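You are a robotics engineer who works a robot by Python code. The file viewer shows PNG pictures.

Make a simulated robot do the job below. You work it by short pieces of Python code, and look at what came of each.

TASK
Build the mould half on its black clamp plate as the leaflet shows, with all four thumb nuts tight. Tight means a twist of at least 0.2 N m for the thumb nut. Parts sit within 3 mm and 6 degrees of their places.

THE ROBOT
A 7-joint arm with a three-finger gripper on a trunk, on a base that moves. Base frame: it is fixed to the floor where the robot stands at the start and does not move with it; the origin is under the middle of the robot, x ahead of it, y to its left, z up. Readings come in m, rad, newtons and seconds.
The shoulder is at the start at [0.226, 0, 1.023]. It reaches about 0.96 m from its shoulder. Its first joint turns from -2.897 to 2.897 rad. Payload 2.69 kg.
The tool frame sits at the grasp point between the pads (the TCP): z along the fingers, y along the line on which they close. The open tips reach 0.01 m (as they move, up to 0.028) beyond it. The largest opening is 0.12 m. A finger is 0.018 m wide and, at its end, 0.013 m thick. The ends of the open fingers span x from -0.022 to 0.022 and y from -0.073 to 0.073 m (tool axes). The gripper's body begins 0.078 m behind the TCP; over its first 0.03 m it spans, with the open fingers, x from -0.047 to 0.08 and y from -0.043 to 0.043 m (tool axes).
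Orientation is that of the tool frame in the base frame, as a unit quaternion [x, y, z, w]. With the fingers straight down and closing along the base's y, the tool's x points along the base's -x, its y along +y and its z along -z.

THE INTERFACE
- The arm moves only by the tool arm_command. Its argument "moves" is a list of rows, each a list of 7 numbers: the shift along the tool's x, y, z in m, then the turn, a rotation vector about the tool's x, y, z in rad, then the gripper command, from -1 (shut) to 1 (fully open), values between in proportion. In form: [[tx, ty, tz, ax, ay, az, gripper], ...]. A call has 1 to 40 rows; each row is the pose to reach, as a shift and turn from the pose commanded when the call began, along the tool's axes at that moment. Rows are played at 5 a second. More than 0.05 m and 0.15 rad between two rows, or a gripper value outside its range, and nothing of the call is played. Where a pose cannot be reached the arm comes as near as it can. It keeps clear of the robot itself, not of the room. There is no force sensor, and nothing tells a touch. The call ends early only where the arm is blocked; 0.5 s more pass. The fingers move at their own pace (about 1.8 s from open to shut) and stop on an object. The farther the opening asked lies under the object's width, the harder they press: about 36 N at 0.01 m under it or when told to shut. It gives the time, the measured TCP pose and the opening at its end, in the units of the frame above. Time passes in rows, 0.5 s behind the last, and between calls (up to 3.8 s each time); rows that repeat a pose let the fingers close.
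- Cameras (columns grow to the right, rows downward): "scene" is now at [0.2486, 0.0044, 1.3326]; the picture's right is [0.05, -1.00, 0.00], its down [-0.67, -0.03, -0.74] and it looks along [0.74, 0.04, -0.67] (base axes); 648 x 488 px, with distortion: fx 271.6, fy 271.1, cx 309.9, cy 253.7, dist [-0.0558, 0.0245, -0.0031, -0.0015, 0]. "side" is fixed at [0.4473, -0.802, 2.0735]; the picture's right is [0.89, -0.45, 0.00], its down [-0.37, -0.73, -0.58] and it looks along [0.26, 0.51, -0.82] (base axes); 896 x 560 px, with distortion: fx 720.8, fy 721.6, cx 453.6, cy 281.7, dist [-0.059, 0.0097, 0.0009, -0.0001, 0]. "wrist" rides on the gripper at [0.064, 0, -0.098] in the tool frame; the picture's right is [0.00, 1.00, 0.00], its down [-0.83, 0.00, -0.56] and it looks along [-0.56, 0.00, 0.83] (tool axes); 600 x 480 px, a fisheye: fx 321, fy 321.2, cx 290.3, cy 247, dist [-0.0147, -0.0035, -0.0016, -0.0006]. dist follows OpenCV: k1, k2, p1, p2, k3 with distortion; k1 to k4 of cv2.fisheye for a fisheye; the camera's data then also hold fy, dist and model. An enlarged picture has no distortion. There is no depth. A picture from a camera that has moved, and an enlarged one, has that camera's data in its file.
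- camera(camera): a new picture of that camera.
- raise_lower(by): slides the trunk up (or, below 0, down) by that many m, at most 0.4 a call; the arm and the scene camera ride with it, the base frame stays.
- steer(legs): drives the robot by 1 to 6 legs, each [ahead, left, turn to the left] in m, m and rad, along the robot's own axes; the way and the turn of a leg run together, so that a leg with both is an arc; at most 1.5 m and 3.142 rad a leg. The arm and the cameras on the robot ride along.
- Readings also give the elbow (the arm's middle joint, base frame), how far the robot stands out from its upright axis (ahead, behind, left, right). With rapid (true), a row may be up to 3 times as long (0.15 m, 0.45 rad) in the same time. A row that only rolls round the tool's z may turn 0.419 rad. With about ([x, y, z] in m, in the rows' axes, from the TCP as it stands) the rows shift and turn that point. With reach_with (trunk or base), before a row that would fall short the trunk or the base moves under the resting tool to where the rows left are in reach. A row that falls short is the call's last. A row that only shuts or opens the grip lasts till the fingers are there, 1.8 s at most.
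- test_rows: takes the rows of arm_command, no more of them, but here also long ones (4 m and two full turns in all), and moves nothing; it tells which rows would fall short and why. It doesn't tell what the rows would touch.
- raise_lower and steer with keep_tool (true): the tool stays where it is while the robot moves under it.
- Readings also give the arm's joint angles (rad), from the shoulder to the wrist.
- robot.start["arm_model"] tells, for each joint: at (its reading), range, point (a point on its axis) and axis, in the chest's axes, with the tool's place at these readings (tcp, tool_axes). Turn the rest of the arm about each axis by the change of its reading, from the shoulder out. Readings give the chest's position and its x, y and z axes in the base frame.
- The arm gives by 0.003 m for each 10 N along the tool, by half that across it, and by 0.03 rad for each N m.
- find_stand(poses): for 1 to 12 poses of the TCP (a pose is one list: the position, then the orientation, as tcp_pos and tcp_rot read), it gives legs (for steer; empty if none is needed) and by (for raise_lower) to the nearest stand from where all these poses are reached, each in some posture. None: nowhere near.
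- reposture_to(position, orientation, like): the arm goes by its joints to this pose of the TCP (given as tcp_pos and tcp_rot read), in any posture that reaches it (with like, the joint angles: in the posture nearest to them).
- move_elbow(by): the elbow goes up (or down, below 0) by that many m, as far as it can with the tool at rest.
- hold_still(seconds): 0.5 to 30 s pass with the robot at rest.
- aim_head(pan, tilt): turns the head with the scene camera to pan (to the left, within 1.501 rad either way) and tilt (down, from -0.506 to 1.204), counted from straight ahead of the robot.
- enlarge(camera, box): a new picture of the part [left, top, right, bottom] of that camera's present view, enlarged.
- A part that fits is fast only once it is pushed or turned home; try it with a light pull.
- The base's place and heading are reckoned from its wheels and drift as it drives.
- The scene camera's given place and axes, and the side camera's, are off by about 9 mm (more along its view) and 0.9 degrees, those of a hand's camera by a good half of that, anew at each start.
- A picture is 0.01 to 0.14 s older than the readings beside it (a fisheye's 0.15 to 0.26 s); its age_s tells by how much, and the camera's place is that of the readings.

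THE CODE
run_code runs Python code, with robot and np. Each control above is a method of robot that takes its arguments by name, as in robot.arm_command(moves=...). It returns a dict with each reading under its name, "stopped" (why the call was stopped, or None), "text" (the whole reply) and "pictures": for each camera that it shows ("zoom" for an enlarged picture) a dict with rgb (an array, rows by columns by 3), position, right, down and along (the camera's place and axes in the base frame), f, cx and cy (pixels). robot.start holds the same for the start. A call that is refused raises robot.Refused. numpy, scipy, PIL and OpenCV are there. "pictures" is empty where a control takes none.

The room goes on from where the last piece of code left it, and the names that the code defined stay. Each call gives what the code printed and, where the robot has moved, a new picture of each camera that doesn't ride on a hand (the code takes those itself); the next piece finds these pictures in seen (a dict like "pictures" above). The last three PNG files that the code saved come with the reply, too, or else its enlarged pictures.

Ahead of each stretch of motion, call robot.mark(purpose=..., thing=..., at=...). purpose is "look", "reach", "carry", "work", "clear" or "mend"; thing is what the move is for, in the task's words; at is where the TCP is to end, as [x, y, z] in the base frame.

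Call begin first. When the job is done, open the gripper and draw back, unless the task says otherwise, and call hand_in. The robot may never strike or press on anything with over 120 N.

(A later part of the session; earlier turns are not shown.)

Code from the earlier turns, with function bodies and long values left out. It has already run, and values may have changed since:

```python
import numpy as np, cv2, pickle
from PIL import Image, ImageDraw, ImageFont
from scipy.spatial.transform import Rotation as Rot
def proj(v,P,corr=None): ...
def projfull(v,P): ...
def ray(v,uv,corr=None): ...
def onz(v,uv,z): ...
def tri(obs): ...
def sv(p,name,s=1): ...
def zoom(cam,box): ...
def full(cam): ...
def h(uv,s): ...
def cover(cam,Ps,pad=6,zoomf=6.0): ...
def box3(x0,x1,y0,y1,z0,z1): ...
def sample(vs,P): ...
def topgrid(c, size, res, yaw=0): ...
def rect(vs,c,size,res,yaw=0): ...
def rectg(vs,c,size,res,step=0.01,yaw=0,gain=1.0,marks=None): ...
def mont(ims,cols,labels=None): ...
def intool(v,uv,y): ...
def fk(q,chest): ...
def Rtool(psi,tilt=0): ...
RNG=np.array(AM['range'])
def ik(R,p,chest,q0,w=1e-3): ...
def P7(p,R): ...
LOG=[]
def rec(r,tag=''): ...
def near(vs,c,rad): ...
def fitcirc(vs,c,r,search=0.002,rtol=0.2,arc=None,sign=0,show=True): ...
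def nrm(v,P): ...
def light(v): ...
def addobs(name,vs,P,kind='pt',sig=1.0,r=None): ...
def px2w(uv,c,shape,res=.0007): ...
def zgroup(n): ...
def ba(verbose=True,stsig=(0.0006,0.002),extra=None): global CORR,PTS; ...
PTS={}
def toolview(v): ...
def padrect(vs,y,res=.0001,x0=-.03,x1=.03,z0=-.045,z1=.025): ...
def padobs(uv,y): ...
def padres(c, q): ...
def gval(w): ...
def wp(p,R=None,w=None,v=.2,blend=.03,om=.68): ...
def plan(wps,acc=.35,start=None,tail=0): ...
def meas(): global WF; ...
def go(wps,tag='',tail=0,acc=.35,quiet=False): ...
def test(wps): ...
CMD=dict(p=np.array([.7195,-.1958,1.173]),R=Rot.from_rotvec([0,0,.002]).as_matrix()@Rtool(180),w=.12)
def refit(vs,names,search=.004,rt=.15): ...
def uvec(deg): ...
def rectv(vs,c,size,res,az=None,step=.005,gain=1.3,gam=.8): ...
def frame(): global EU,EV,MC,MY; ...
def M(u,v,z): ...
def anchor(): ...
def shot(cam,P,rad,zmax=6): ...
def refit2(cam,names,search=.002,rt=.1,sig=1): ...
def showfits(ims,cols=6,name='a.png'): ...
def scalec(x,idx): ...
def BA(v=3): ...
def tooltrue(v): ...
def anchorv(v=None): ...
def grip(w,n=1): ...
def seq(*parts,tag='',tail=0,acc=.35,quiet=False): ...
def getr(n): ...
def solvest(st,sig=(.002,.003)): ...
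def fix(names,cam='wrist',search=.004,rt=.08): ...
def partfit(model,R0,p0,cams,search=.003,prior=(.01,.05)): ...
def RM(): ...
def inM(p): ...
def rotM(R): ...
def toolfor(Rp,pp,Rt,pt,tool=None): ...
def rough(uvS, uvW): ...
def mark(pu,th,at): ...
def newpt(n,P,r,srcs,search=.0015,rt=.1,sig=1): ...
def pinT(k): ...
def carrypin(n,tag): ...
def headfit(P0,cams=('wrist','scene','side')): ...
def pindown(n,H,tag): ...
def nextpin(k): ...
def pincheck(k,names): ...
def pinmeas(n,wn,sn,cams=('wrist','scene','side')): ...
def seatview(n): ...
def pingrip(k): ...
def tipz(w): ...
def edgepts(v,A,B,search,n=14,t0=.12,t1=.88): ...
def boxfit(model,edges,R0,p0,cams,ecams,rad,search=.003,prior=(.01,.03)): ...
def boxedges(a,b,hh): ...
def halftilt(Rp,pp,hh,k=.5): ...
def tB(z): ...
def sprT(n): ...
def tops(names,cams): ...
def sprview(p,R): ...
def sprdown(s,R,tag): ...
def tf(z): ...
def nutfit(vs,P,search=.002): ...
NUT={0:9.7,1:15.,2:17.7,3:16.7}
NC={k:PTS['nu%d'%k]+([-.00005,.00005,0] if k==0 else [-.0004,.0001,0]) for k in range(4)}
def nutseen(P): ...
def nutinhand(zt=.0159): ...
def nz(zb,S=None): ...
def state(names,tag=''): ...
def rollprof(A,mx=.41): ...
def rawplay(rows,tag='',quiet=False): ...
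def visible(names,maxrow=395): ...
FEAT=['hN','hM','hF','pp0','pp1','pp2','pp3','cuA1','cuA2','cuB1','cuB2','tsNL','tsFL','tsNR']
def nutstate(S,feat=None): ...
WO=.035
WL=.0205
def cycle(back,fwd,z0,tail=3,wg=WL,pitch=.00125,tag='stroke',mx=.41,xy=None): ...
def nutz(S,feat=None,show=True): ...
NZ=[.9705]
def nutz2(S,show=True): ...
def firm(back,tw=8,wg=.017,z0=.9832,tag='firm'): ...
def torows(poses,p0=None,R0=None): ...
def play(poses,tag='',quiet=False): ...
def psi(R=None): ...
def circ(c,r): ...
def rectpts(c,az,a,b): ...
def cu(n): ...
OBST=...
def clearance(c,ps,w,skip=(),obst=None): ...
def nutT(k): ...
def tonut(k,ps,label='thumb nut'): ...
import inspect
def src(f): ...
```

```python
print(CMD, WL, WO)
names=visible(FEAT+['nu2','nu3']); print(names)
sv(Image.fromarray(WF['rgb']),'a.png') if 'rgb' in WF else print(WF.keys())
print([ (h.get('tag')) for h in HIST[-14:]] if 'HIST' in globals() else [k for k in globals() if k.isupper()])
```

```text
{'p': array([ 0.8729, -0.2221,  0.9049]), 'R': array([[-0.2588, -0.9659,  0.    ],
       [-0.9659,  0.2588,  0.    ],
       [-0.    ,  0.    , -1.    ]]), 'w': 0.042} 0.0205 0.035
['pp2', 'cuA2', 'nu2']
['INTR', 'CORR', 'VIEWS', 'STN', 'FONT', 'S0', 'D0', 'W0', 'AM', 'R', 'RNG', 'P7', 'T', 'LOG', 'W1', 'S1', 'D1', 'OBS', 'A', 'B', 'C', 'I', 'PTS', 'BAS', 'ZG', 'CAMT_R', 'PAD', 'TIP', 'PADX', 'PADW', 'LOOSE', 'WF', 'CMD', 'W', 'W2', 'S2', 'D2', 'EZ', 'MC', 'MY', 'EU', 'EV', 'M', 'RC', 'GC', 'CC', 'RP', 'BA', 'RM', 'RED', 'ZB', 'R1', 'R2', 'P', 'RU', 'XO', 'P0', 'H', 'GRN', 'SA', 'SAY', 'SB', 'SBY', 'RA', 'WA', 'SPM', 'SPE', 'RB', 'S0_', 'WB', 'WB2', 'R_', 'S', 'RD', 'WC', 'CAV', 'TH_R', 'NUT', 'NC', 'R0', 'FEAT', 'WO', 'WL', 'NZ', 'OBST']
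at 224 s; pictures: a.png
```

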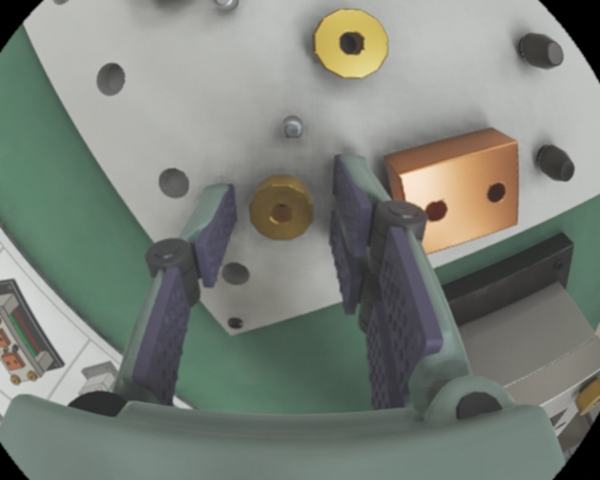

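```python
print({k:PTS[k].round(4) for k in PTS if k[:2] in('pp','cu','nu')})
ims=fix(['pp0','pp1','pp2','cuA1','cuA2','nu2'],search=.003)
C,a,af,I=nutseen(np.array([*NC[1][:2],.8866])); p,R=tooltrue(WF)
print('nut',C,a,af,'tool',p,psi(R),'tool-cmd',(p-CMD['p'])*1000, 'nut in tool',R.T@(C-p)*1000, nutT(1))
sv(mont([i.resize((250,250)) for i,_ in ims]+[I.resize((250,250))],4),'b.png')
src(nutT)
print([(l.get('tag'),l.get('clock')) for l in LOG[-16:]])
```

```text
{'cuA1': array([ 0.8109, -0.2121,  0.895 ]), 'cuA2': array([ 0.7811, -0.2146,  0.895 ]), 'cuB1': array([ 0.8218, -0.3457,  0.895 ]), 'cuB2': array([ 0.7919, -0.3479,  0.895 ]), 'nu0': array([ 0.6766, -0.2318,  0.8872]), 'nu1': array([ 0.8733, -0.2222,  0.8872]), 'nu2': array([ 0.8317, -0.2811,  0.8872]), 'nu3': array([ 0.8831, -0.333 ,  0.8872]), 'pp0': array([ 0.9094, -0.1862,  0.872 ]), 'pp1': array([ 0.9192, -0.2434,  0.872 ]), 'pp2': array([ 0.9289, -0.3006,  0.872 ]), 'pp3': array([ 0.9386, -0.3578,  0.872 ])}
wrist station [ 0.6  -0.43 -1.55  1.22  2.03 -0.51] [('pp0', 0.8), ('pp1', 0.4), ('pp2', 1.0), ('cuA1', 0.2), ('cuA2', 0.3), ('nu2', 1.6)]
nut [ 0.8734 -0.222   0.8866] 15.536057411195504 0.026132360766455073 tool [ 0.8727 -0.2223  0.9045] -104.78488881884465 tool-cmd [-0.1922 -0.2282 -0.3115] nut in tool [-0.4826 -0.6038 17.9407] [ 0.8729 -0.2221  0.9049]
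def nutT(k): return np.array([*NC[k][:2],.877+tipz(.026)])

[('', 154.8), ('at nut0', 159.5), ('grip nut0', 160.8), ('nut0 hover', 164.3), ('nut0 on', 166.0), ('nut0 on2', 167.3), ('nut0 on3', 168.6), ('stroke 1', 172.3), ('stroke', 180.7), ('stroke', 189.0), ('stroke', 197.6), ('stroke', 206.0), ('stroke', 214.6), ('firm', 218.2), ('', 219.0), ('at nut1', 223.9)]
at 224 s; pictures: b.png
```

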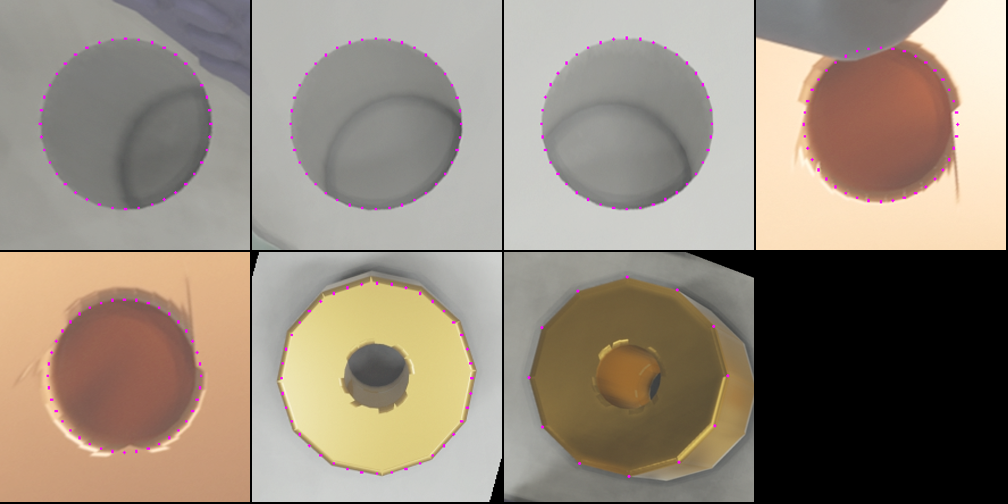

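```python
import linecache
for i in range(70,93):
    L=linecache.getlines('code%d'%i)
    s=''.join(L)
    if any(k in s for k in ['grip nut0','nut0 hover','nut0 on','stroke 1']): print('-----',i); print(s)
for l in LOG[-15:]:
    print(l.get('tag'),l.get('clock'),l['cmd'][0].round(4) if 'cmd' in l else '', round(psi(l['cmd'][1]),1) if 'cmd' in l else '', l.get('width'), l.get('joint angles'))
```

```text
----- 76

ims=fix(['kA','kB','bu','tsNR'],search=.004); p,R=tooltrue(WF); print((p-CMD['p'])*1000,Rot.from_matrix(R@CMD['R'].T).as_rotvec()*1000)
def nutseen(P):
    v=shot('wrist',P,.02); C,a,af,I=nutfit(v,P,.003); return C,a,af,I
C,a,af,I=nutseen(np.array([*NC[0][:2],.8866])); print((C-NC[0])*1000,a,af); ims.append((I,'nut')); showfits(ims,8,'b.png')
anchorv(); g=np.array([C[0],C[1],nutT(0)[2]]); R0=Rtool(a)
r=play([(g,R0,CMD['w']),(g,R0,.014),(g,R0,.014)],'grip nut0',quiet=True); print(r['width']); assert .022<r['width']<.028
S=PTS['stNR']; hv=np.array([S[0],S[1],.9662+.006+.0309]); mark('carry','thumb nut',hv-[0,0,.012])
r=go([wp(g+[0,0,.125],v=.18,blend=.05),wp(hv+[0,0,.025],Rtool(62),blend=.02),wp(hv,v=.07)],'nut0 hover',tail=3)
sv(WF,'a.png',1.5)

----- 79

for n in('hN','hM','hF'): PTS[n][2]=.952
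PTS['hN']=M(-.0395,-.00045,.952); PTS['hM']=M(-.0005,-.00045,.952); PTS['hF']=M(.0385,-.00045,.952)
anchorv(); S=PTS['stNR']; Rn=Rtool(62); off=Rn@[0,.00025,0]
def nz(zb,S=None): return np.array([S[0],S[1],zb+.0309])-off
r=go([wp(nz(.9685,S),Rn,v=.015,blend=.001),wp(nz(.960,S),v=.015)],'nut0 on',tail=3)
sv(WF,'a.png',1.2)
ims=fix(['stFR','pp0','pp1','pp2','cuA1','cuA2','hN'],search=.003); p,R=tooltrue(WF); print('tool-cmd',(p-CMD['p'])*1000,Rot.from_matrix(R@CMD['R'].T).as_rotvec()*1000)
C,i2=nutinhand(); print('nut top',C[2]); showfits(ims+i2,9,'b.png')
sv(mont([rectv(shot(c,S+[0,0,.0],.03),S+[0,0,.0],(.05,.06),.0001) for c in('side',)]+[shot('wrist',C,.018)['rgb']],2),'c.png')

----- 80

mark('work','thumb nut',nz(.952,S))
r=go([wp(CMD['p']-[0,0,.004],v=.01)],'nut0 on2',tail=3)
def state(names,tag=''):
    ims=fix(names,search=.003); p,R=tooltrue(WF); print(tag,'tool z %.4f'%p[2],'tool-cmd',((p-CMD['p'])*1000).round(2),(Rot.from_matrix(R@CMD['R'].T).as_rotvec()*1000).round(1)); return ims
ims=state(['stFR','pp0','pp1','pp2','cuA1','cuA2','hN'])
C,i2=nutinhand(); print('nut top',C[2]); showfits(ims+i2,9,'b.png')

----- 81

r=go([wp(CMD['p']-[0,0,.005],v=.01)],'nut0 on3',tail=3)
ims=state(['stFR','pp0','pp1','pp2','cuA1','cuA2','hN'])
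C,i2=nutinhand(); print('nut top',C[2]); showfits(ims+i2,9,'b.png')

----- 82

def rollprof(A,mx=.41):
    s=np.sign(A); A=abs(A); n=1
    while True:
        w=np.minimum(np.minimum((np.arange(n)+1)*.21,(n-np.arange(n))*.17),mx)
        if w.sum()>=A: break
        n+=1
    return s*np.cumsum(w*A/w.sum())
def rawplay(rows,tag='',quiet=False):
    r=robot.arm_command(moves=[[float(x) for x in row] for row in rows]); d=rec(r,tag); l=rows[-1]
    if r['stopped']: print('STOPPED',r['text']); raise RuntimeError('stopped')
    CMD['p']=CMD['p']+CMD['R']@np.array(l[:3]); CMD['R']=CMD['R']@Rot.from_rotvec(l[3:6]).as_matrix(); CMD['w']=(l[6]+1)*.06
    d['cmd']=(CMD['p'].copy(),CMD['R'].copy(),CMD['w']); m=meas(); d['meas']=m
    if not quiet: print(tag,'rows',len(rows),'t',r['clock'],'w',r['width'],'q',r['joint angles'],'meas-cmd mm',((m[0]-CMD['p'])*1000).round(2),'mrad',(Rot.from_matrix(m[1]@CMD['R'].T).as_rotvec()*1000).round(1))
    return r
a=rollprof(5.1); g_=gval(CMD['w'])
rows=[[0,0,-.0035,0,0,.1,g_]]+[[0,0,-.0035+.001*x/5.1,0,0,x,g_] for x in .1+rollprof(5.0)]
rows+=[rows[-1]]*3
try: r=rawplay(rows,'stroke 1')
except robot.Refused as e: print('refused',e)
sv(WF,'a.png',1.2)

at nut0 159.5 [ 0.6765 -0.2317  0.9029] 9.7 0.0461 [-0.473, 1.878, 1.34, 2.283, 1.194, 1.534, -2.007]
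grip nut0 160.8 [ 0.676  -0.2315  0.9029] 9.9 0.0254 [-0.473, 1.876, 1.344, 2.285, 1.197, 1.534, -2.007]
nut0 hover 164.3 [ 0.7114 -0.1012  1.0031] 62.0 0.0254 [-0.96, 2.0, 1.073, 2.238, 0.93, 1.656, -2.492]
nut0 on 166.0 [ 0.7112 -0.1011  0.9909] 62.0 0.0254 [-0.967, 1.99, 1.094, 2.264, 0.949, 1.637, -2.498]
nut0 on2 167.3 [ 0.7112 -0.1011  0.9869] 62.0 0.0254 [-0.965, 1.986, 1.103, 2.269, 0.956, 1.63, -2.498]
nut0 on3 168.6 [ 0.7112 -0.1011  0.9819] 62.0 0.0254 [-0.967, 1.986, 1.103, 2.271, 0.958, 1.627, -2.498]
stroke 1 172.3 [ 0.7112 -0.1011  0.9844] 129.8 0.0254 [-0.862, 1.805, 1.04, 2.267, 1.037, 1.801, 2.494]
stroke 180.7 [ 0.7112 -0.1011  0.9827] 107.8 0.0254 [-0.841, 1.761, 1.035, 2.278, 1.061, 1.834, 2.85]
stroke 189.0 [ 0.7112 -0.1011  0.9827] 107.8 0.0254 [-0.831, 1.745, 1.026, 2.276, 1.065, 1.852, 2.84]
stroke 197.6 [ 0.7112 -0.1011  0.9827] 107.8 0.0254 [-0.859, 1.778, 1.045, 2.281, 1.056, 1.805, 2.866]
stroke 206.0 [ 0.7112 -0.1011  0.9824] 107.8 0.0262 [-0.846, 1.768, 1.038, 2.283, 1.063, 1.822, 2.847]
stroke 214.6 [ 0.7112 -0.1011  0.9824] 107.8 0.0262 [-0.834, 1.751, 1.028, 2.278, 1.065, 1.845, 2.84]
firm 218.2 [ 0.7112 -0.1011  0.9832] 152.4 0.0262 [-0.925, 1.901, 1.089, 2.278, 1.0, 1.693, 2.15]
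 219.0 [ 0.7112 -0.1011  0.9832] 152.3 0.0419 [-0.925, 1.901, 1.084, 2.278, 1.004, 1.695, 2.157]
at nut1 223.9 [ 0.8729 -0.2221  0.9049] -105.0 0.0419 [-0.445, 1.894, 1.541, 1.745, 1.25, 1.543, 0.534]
at 224 s; pictures: none, as the robot has not moved
```

```python
anchorv(); g=np.array([C[0],C[1],CMD['p'][2]]); R0=Rtool(a-120); print(psi(R0))
r=play([(g,R0,CMD['w']),(g,R0,.014),(g,R0,.014)],'grip nut1',quiet=True); print(r['width']); assert .022<r['width']<.028
def carrynut(S,ps,tag):
    g=CMD['p'].copy(); p0=psi(); dp=(ps-p0)%360; hv=np.array([S[0],S[1],1.005]); mark('carry','thumb nut',hv-[0,0,.016])
    a=g+[0,0,.135]; b=hv+[0,0,.03]; m=(a+b)/2; m[2]=1.045
    W=[wp(g+[0,0,.03],v=.15,blend=.01),wp(a,Rtool(p0+dp*.2),v=.2,blend=.05),wp(m,Rtool(p0+dp*.6),blend=.05),wp(b,Rtool(p0+dp),blend=.02),wp(hv,v=.07)]
    return go(W,tag,tail=3)
S=PTS['stFL']; r=carrynut(S,113,'nut1 hover'); sv(WF,'a.png',1.5); print(visible(FEAT+['stNL','stFR','stNR','eFL','eNL','eFR','eNR']))
```

```text
-104.4639425888045
0.0256
nut1 hover rows 36 t 232.5 w 0.0256 q [-1.436, 1.944, 1.117, 2.138, 1.005, 1.716, -2.794] 
  meas-cmd mm [ 3.68 -0.17  1.26] mrad [-5.8 -0.6 -3.1]
['stNL']
at 233 s; pictures: scene, side, a.png
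```

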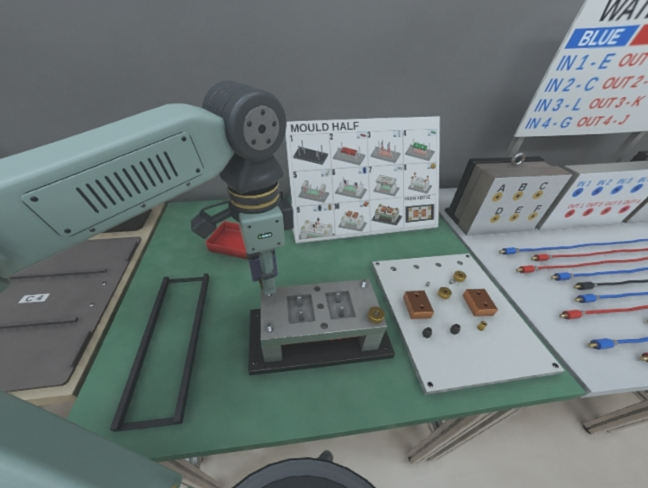

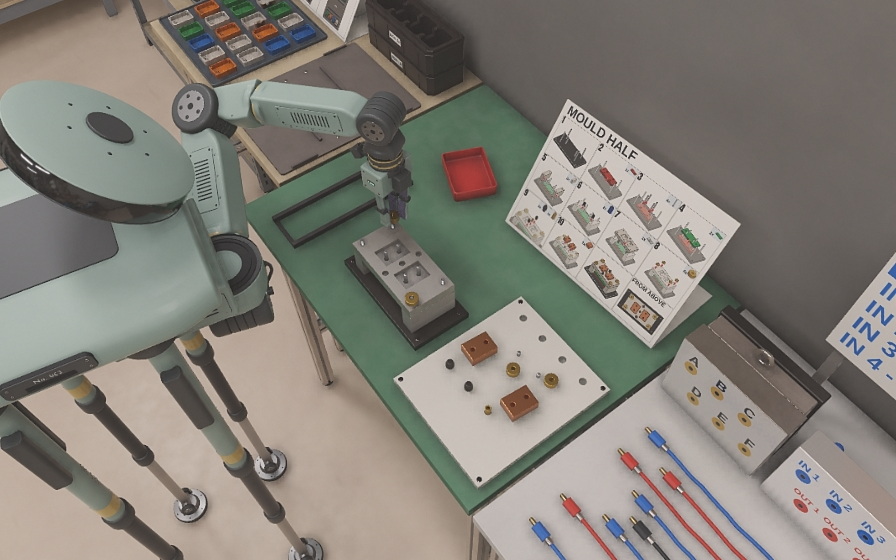

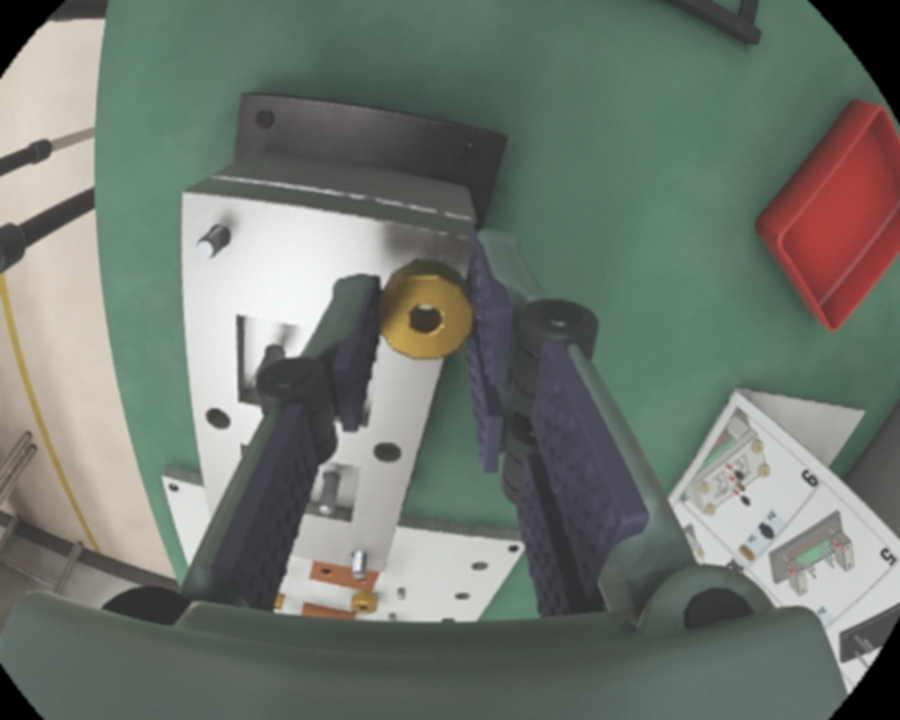

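```python
ims=state(['stNL','hN','hF','pp0','stFR','eFR','tsNL'])
C,i2=nutinhand(.018); showfits(ims+i2,5,'b.png'); print('nut-stud',(C-S)*1000)
```

```text
wrist station [-2.12  1.17 -0.92  0.06  0.37 -1.64] [('stNL', 0.5), ('hN', 0.2), ('hF', 0.8), ('pp0', 0.2), ('stFR', 0.3), ('eFR', 0.9), ('tsNL', 0.1)]
 tool z 1.0053 tool-cmd [1.43 0.97 0.33] [-5.8 -0.2 -4.7]
nut in tool [-0.77  0.02 18.  ] hole [-0.33  0.32 18.  ] af 25.15 hole 8.75 turn 0.3
nut-stud [ 1.7538  0.1598 21.1329]
at 233 s; pictures: b.png
```

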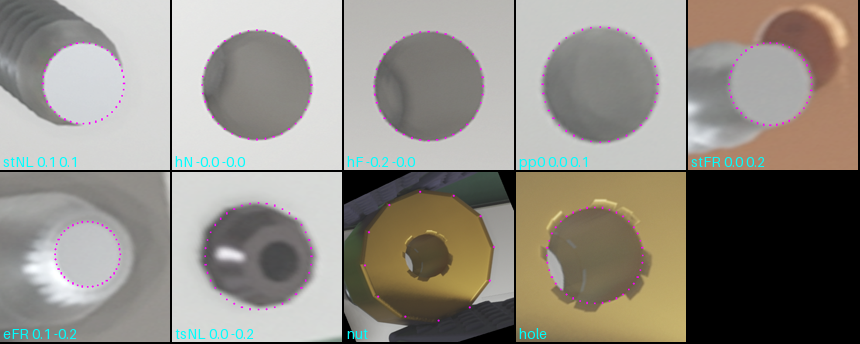

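```python
def nuton(S,ps,zt=.0175,off=(0,.0003),turn=322):
    anchorv(); Rn=Rtool(ps); o=Rn@np.array([off[0],off[1],0.]); T=lambda top: np.array([S[0],S[1],top+zt])-o
    go([wp(T(.9835),Rn,v=.02,blend=.001),wp(T(.9698),v=.02)],'nut on',quiet=True)
    mark('work','thumb nut',T(.967)); g_=gval(CMD['w']); f=np.radians(turn)
    rows=[[0,0,.00125*x/(2*np.pi)*.5,0,0,x,g_] for x in rollprof(f)]
    return rawplay(rows+[rows[-1]]*3,'stroke 1')
r=nuton(S,113); sv(WF,'a.png',1.2); print(psi()); names=visible(FEAT+['stNL','stFR']); print(names)
```

```text
stroke 1 rows 18 t 237.4 w 0.0256 q [-1.382, 1.813, 1.1, 2.176, 1.094, 1.798, 2.744] meas-cmd mm [ 1.19 -0.8   3.28] mrad [ 0.6 -2.5  3. ]
150.9999999999999
['hN', 'hM', 'cuA1', 'cuA2', 'cuB1', 'cuB2', 'stNL', 'stFR']
at 237 s; pictures: scene, side, a.png
```

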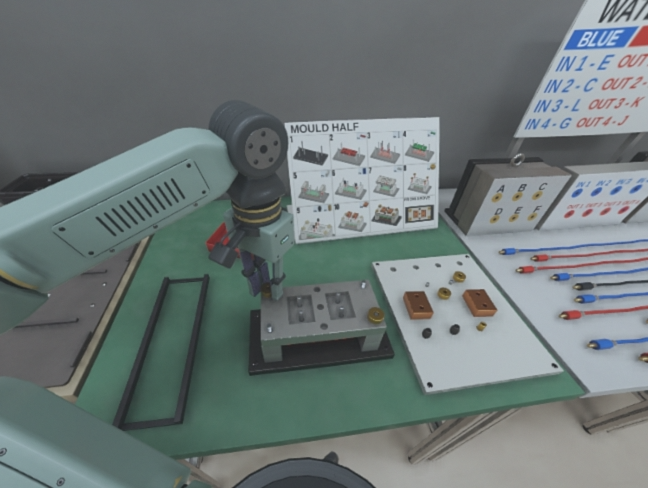

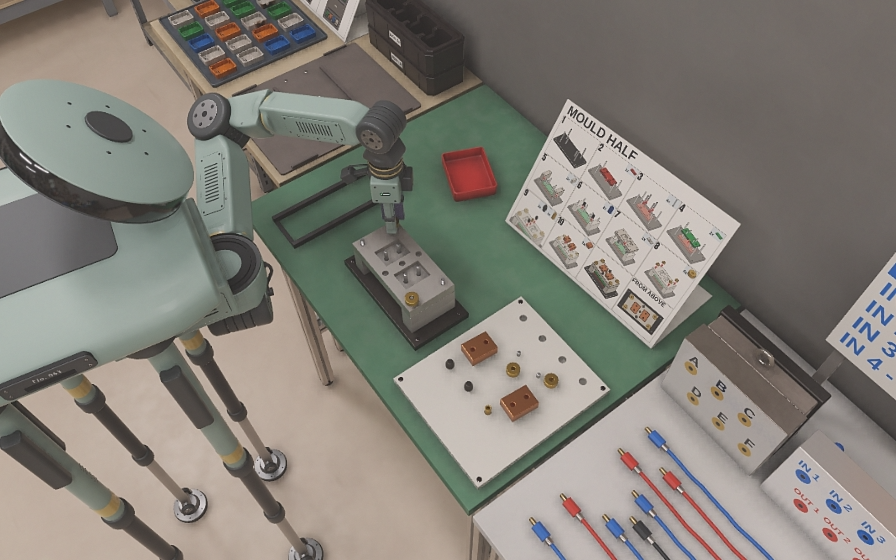

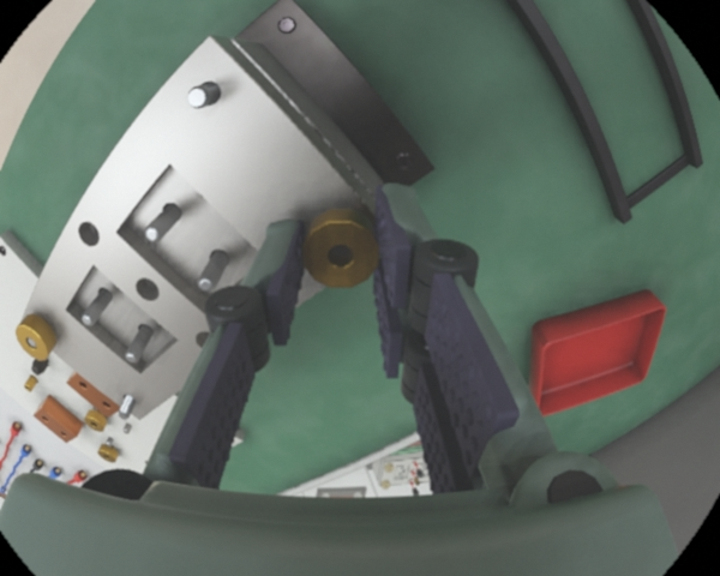

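```python
ims=state(['hN','hM','stNL','stFR','eNL','eFL','eFR']); showfits(ims,7,'b.png'); NZ[0]=.9703; nutz2(S); nutinhand(.0175)
```

```text
wrist station [-0.95  0.43 -0.58  4.69 -0.05 -2.16] [('hN', 0.2), ('hM', 0.6), ('stNL', 1.0), ('stFR', 0.4), ('eNL', 0.4), ('eFL', 2.9), ('eFR', 1.4)]
 tool z 0.9893 tool-cmd [ 0.17 -0.02  2.55] [ 5.3 -2.6  0.8]
nut top 0.9709 (stud d 6.00, bore d 8.75, miss 0.03) turn vs hand -0.7
nut in tool [-0.05  0.38 17.5 ] hole [-0.13  0.35 17.5 ] af 26.07 hole 8.69 turn -0.4
at 237 s; pictures: b.png, c.png
```

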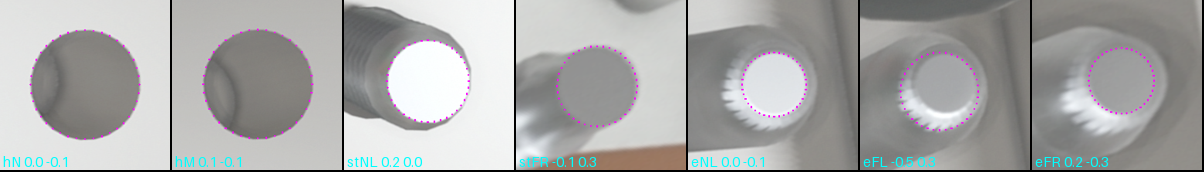

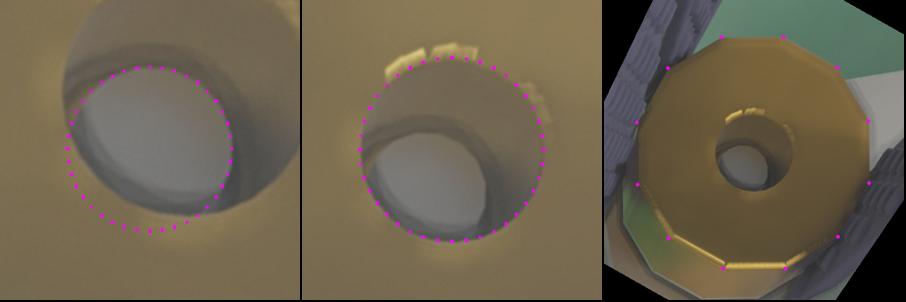

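```python
print(RNG[6])
r=cycle(300,305,.9850,tail=0); r=cycle(330,330,.9842,tail=0); r=cycle(330,330,.9838,tail=3)
sv(WF,'a.png',1.0)
ims=state(['hN','hM','stNL','stFR','eNL','eFR']); showfits(ims,7,'b.png'); NZ[0]=.9676; nutz2(S)
```

```text
[-3.002  3.002]
stroke rows 32 t 245.5 w 0.0256 q [-1.374, 1.794, 1.1, 2.182, 1.108, 1.81, 2.82] meas-cmd mm [ 0.61  0.41 -0.14] mrad [ 3.2 -0.2  1.5]
stroke rows 34 t 254.0 w 0.0256 q [-1.374, 1.785, 1.1, 2.187, 1.114, 1.813, 2.819] meas-cmd mm [ 1.23  0.63 -0.62] mrad [ 2.7 -0.6  0.9]
stroke rows 37 t 262.5 w 0.0256 q [-1.367, 1.782, 1.093, 2.18, 1.11, 1.826, 2.813] meas-cmd mm [ 1.33  0.73 -0.83] mrad [0.5 2.9 4.9]
wrist station [-1.35 -0.63  0.12  0.16 -0.24 -1.72] [('hN', 0.3), ('hM', 0.2), ('stNL', 0.7), ('stFR', 0.7), ('eNL', 0.8), ('eFR', 0.5)]
 tool z 0.9820 tool-cmd [-0.06  0.04 -0.7 ] [0.7 2.7 3.2]
nut top 0.9675 (stud d 5.98, bore d 8.68, miss 0.00) turn vs hand 0.5
at 263 s; pictures: scene, side, a.png, b.png, c.png
```

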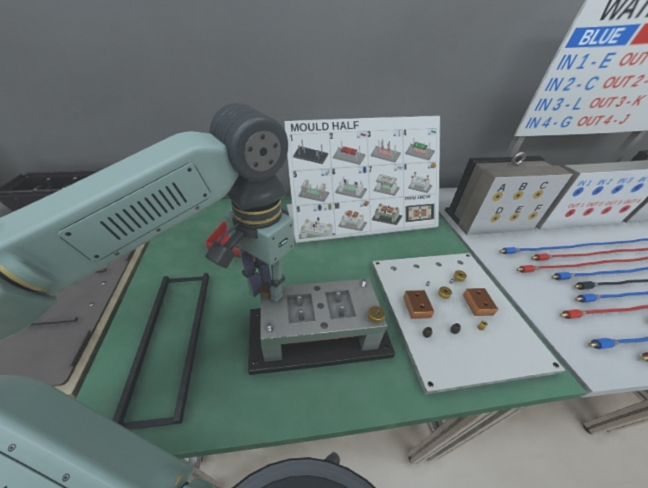

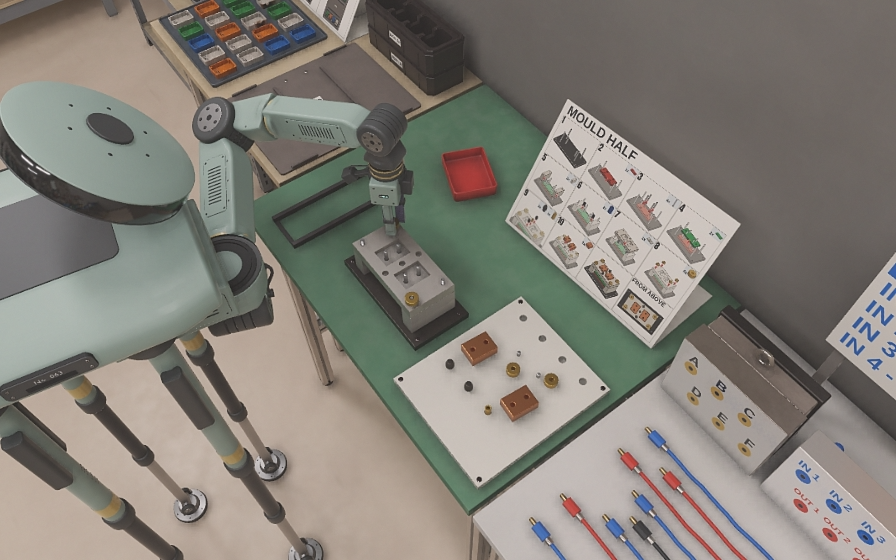

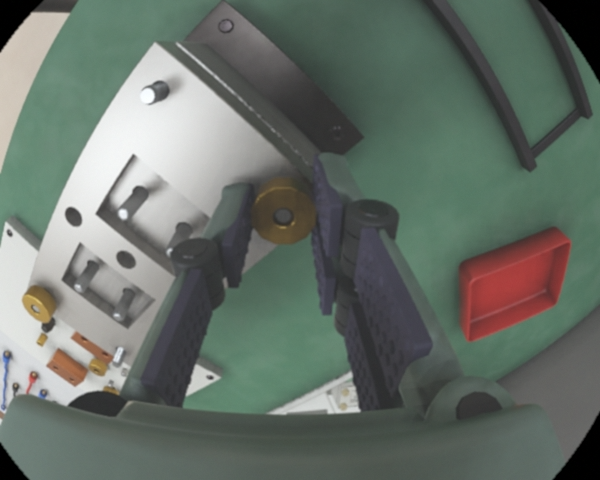

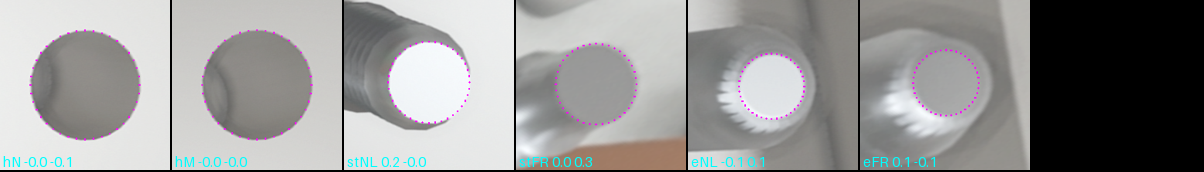

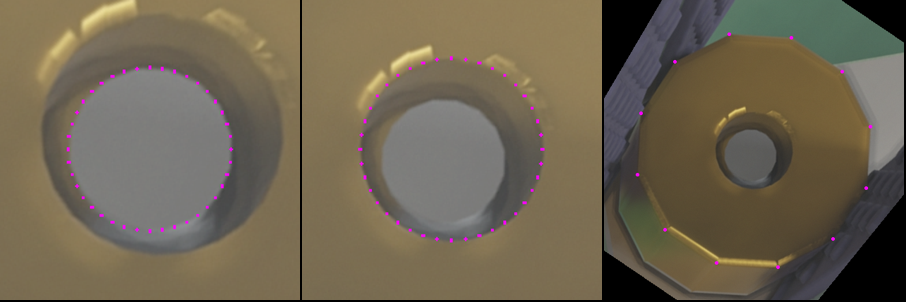

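```python
r=cycle(210,165,.9836,tail=3,wg=.016,mx=.3,tag='final')
sv(WF,'a.png',1.0); names=visible(FEAT+['stNL','stFR','eNL','eFR','eNR','eFL']); print(names)
ims=state([n for n in names if n[:2]!='cu']); showfits(ims,7,'b.png'); NZ[0]=.967; nutz2(S)
```

```text
final rows 27 t 269.3 w 0.0256 q [-1.4, 1.833, 1.119, 2.189, 1.093, 1.765, 2.051] meas-cmd mm [ 0.65 -0.96 -0.37] mrad [ 0.8 -5.5  7.1]
['hN', 'hM', 'hF', 'pp0', 'tsFL', 'stNL', 'eNL', 'eFR', 'eNR', 'eFL']
wrist station [-0.53  0.54 -0.69  0.4   0.38  0.83] [('hN', 0.1), ('hM', 0.3), ('hF', 0.8), ('pp0', 0.3), ('tsFL', 0.2), ('stNL', 0.8), ('eNL', 1.2), ('eFR', 0.8), ('eNR', 0.7), ('eFL', 1.1)]
 tool z 0.9819 tool-cmd [ 0.08 -0.33 -1.08] [ 1.2 -5.1  7.9]
nut top 0.9669 (stud d 5.96, bore d 8.68, miss 0.01) turn vs hand 0.3
at 269 s; pictures: scene, side, a.png, b.png, c.png
```

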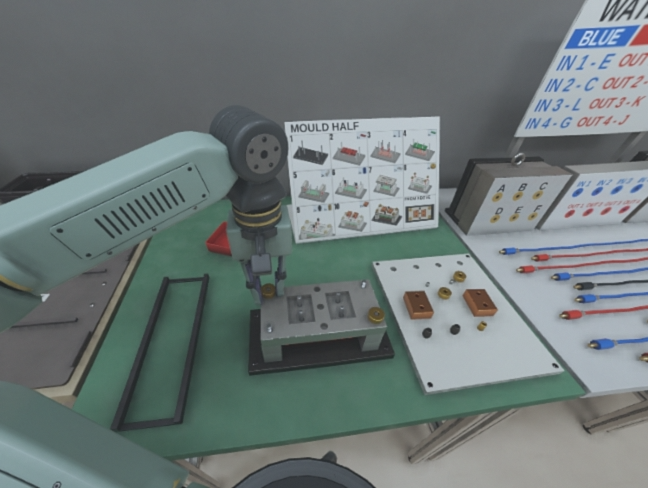

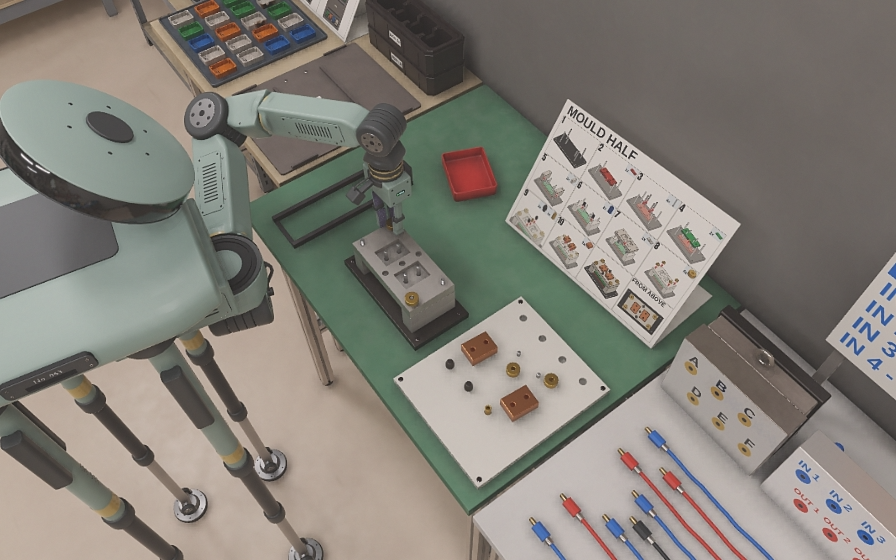

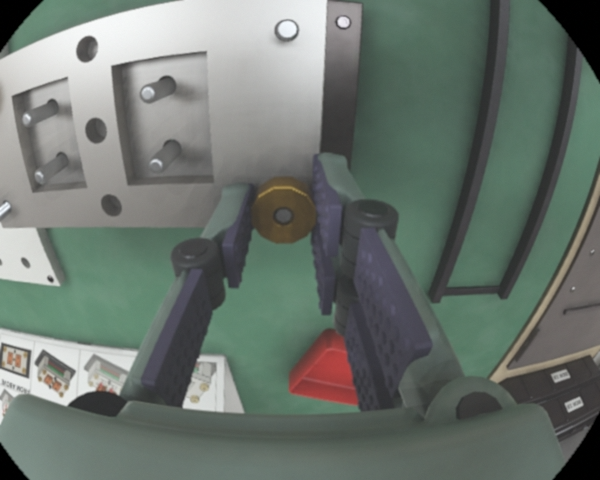

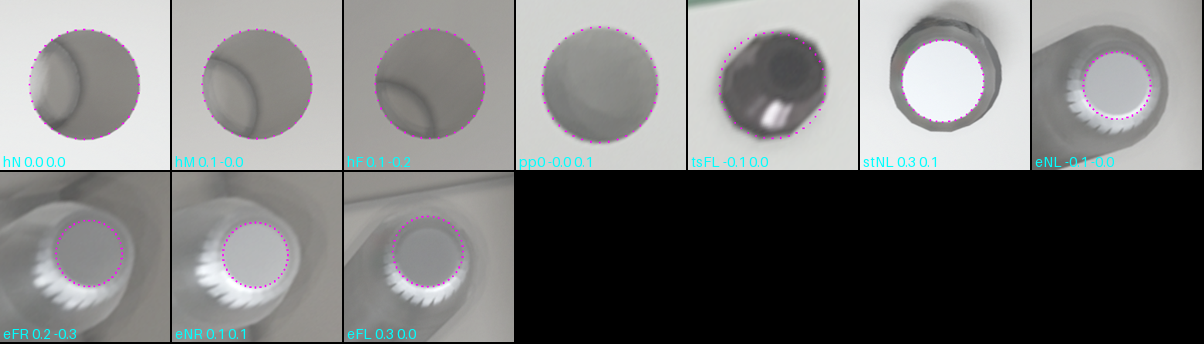

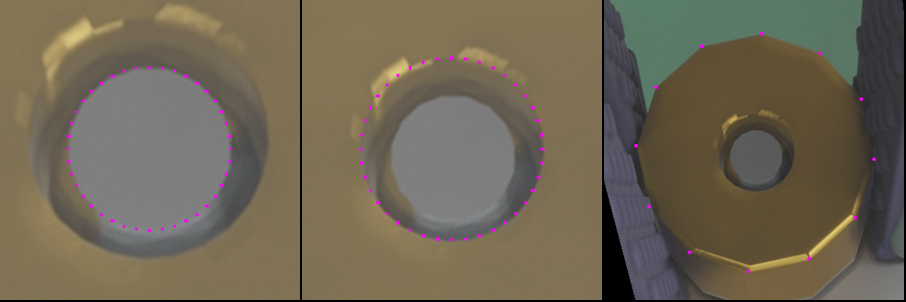

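```python
def twist(deg,tag='twist'):
    g_=gval(CMD['w']); rows=[[0,0,0,0,0,np.radians(x),g_] for x in np.linspace(0,deg,4)[1:]]
    return rawplay(rows+[rows[-1]]*3,tag)
r=twist(15); names=[n for n in visible(FEAT+['stNL','eNL','eFR','eNR']) if n[:2]!='cu']; print(names)
ims=state(names); nutz2(S)
```

```text
twist rows 6 t 271.2 w 0.0261 q [-1.4, 1.841, 1.126, 2.185, 1.086, 1.759, 2.314] meas-cmd mm [ 0.42 -0.37 -0.53] mrad [ 2.9  1.5 11.1]
['hN', 'hM', 'hF', 'pp0', 'pp1', 'tsFL', 'stNL', 'eNL', 'eFR', 'eNR']
wrist station [-0.77  0.24 -0.59 -0.42  0.78 -1.12] [('hN', 0.1), ('hM', 0.1), ('hF', 0.5), ('pp0', 0.2), ('pp1', 0.1), ('tsFL', 0.2), ('stNL', 0.8), ('eNL', 1.1), ('eFR', 0.8), ('eNR', 0.7)]
 tool z 0.9819 tool-cmd [-0.44 -0.23 -1.17] [ 2.5  2.3 10. ]
nut top 0.9669 (stud d 5.97, bore d 8.70, miss 0.03) turn vs hand 4.8
at 271 s; pictures: scene, side, c.png
```

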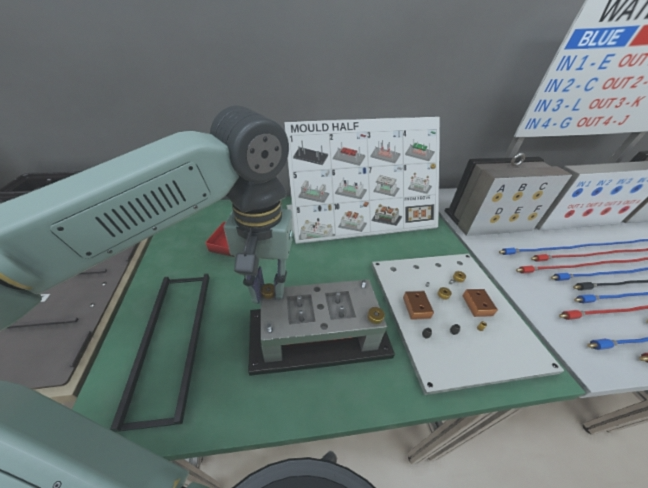

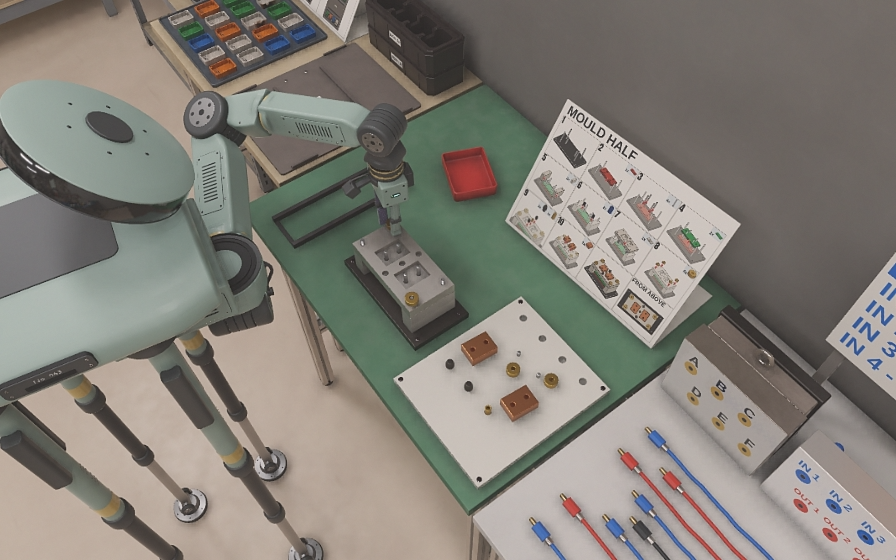

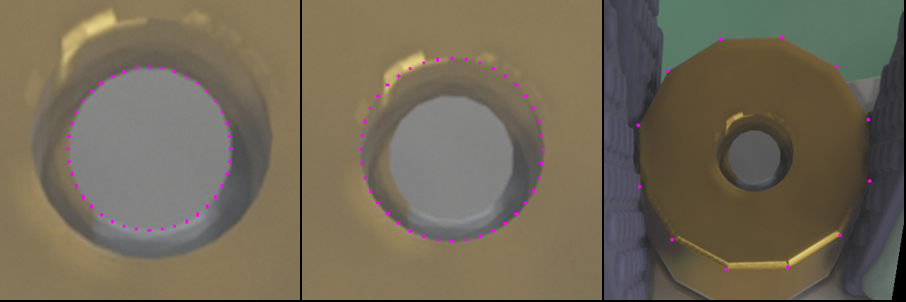

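```python
for l in LOG[-22:]:
    if 'meas' in l and 'cmd' in l:
        m=l['meas']; c=l['cmd']; print('%-11s'%l.get('tag'),l.get('clock'),round(psi(c[1]),1),l.get('width'),((m[0]-c[0])*1000).round(1),(Rot.from_matrix(m[1]@c[1].T).as_rotvec()*1000).round(1))
print(LOG[-1].keys()); print(r['text']); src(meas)
```

```text
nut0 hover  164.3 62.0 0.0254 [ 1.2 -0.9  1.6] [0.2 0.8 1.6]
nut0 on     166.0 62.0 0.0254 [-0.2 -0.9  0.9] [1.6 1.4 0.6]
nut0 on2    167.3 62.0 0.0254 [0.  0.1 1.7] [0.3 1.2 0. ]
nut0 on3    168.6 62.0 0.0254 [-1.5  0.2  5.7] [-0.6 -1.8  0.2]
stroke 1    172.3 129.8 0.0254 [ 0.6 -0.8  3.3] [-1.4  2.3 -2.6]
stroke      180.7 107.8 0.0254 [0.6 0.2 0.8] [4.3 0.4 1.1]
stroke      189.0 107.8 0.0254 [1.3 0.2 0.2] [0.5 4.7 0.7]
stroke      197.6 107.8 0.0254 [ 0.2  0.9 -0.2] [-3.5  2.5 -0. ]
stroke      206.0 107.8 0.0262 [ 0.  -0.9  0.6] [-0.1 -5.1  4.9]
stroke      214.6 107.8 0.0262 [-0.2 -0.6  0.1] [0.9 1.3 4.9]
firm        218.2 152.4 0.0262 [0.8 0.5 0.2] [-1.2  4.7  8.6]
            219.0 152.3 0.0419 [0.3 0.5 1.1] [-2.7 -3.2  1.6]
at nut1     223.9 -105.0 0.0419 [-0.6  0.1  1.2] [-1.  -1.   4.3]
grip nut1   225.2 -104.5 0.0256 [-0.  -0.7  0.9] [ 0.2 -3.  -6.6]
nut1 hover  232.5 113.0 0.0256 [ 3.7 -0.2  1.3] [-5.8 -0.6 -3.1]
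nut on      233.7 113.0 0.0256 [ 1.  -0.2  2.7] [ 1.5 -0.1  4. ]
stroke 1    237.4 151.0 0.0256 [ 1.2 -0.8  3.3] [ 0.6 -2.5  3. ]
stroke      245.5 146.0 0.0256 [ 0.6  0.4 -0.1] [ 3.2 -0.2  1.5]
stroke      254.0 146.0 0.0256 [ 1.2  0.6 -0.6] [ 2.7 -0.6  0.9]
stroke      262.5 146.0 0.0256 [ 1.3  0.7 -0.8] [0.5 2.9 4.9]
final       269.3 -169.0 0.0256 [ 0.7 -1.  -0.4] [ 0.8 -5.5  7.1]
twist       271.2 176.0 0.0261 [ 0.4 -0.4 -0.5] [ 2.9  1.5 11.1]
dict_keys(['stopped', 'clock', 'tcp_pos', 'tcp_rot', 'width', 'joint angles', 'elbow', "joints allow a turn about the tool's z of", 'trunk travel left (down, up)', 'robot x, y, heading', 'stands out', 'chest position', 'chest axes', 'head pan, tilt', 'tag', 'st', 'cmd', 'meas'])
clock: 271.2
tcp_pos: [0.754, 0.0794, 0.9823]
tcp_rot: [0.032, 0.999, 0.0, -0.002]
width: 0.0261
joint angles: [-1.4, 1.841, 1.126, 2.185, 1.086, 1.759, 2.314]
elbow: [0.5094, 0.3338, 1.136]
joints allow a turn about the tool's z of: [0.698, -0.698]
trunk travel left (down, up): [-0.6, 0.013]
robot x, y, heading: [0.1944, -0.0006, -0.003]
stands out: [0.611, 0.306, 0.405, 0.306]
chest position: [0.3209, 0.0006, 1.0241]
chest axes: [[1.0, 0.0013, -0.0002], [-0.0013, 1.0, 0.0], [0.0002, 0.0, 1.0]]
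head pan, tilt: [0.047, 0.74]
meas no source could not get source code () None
at 271 s; pictures: none, as the robot has not moved
```

```python
r=twist(9); names=[n for n in visible(FEAT+['stNL','eNL','eFR','eNR']) if n[:2]!='cu']; print(names)
ims=state(names); nutz2(S)
```

```text
twist rows 6 t 272.5 w 0.0261 q [-1.386, 1.806, 1.11, 2.189, 1.103, 1.789, 2.459] meas-cmd mm [ 0.61 -0.49 -0.49] mrad [ 1.4 -1.   5.8]
['hN', 'hM', 'pp1', 'pp2', 'pp3', 'stNL', 'eNL', 'eFR', 'eNR']
wrist station [-0.87  0.21 -1.06 -0.74 -0.76 -0.17] [('hN', 0.3), ('hM', 0.3), ('pp1', 0.2), ('pp2', 0.1), ('pp3', 0.2), ('stNL', 0.7), ('eNL', 1.0), ('eFR', 0.7), ('eNR', 0.7)]
 tool z 0.9815 tool-cmd [-0.19 -0.36 -1.49] [ 0.7 -1.7  5.7]
nut top 0.9669 (stud d 5.96, bore d 8.68, miss 0.02) turn vs hand 14.3
at 273 s; pictures: scene, side, c.png
```

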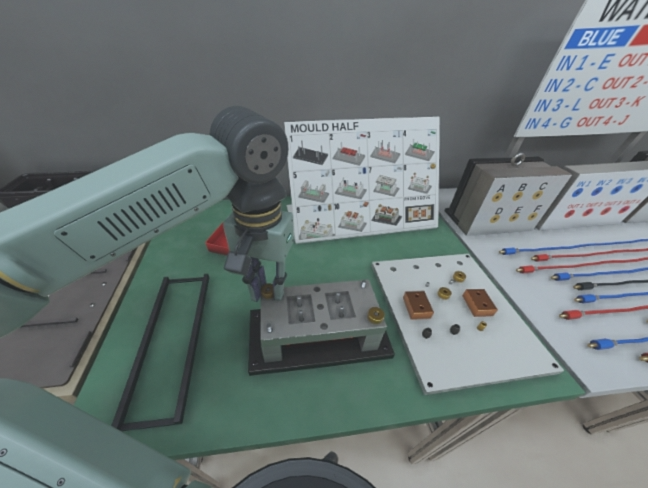

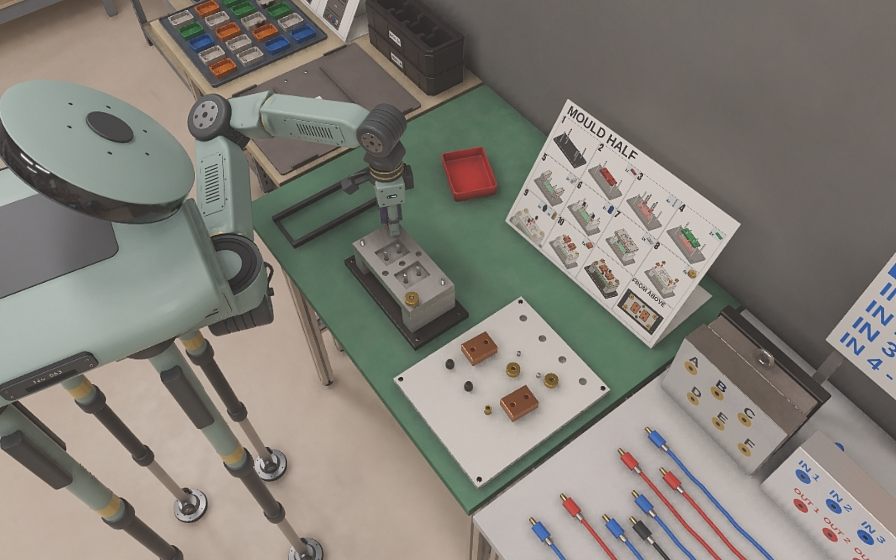

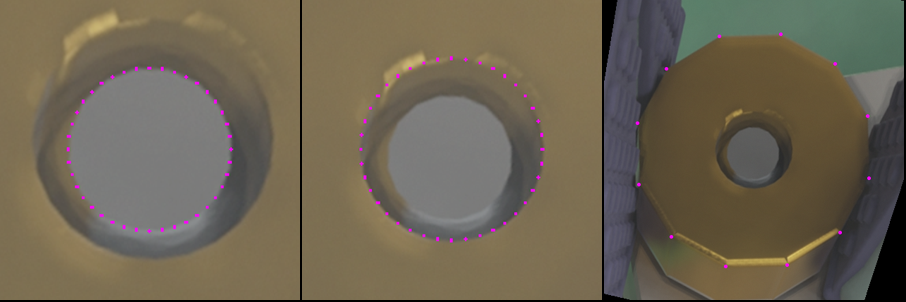

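```python
mark('clear','thumb nut',CMD['p']+[0,0,.04]); r=seq(('g',.042,1),tail=2,tag='open'); names=[n for n in visible(FEAT+['stNL','eNL','eFR','eNR']) if n[:2]!='cu']; print(names)
ims=state(names); nutz2(S)
```

```text
open rows 3 t 274.3 w 0.0417 q [-1.386, 1.806, 1.108, 2.185, 1.103, 1.791, 2.461] 
  meas-cmd mm [ 0.51  0.54 -1.01] mrad [ 0.6 -2.   6. ]
['hN', 'hM', 'stNL', 'eNL', 'eFR', 'eNR']
wrist station [-0.71  0.13  1.42  0.35  0.29 -1.28] [('hN', 0.2), ('hM', 0.4), ('stNL', 0.7), ('eNL', 1.0), ('eFR', 0.6), ('eNR', 0.8)]
 tool z 0.9834 tool-cmd [-0.24  0.63  0.38] [ 0.9 -1.7  4.7]
nut top 0.9669 (stud d 5.95, bore d 8.68, miss 0.01) turn vs hand 14.2
at 274 s; pictures: scene, side, c.png
```

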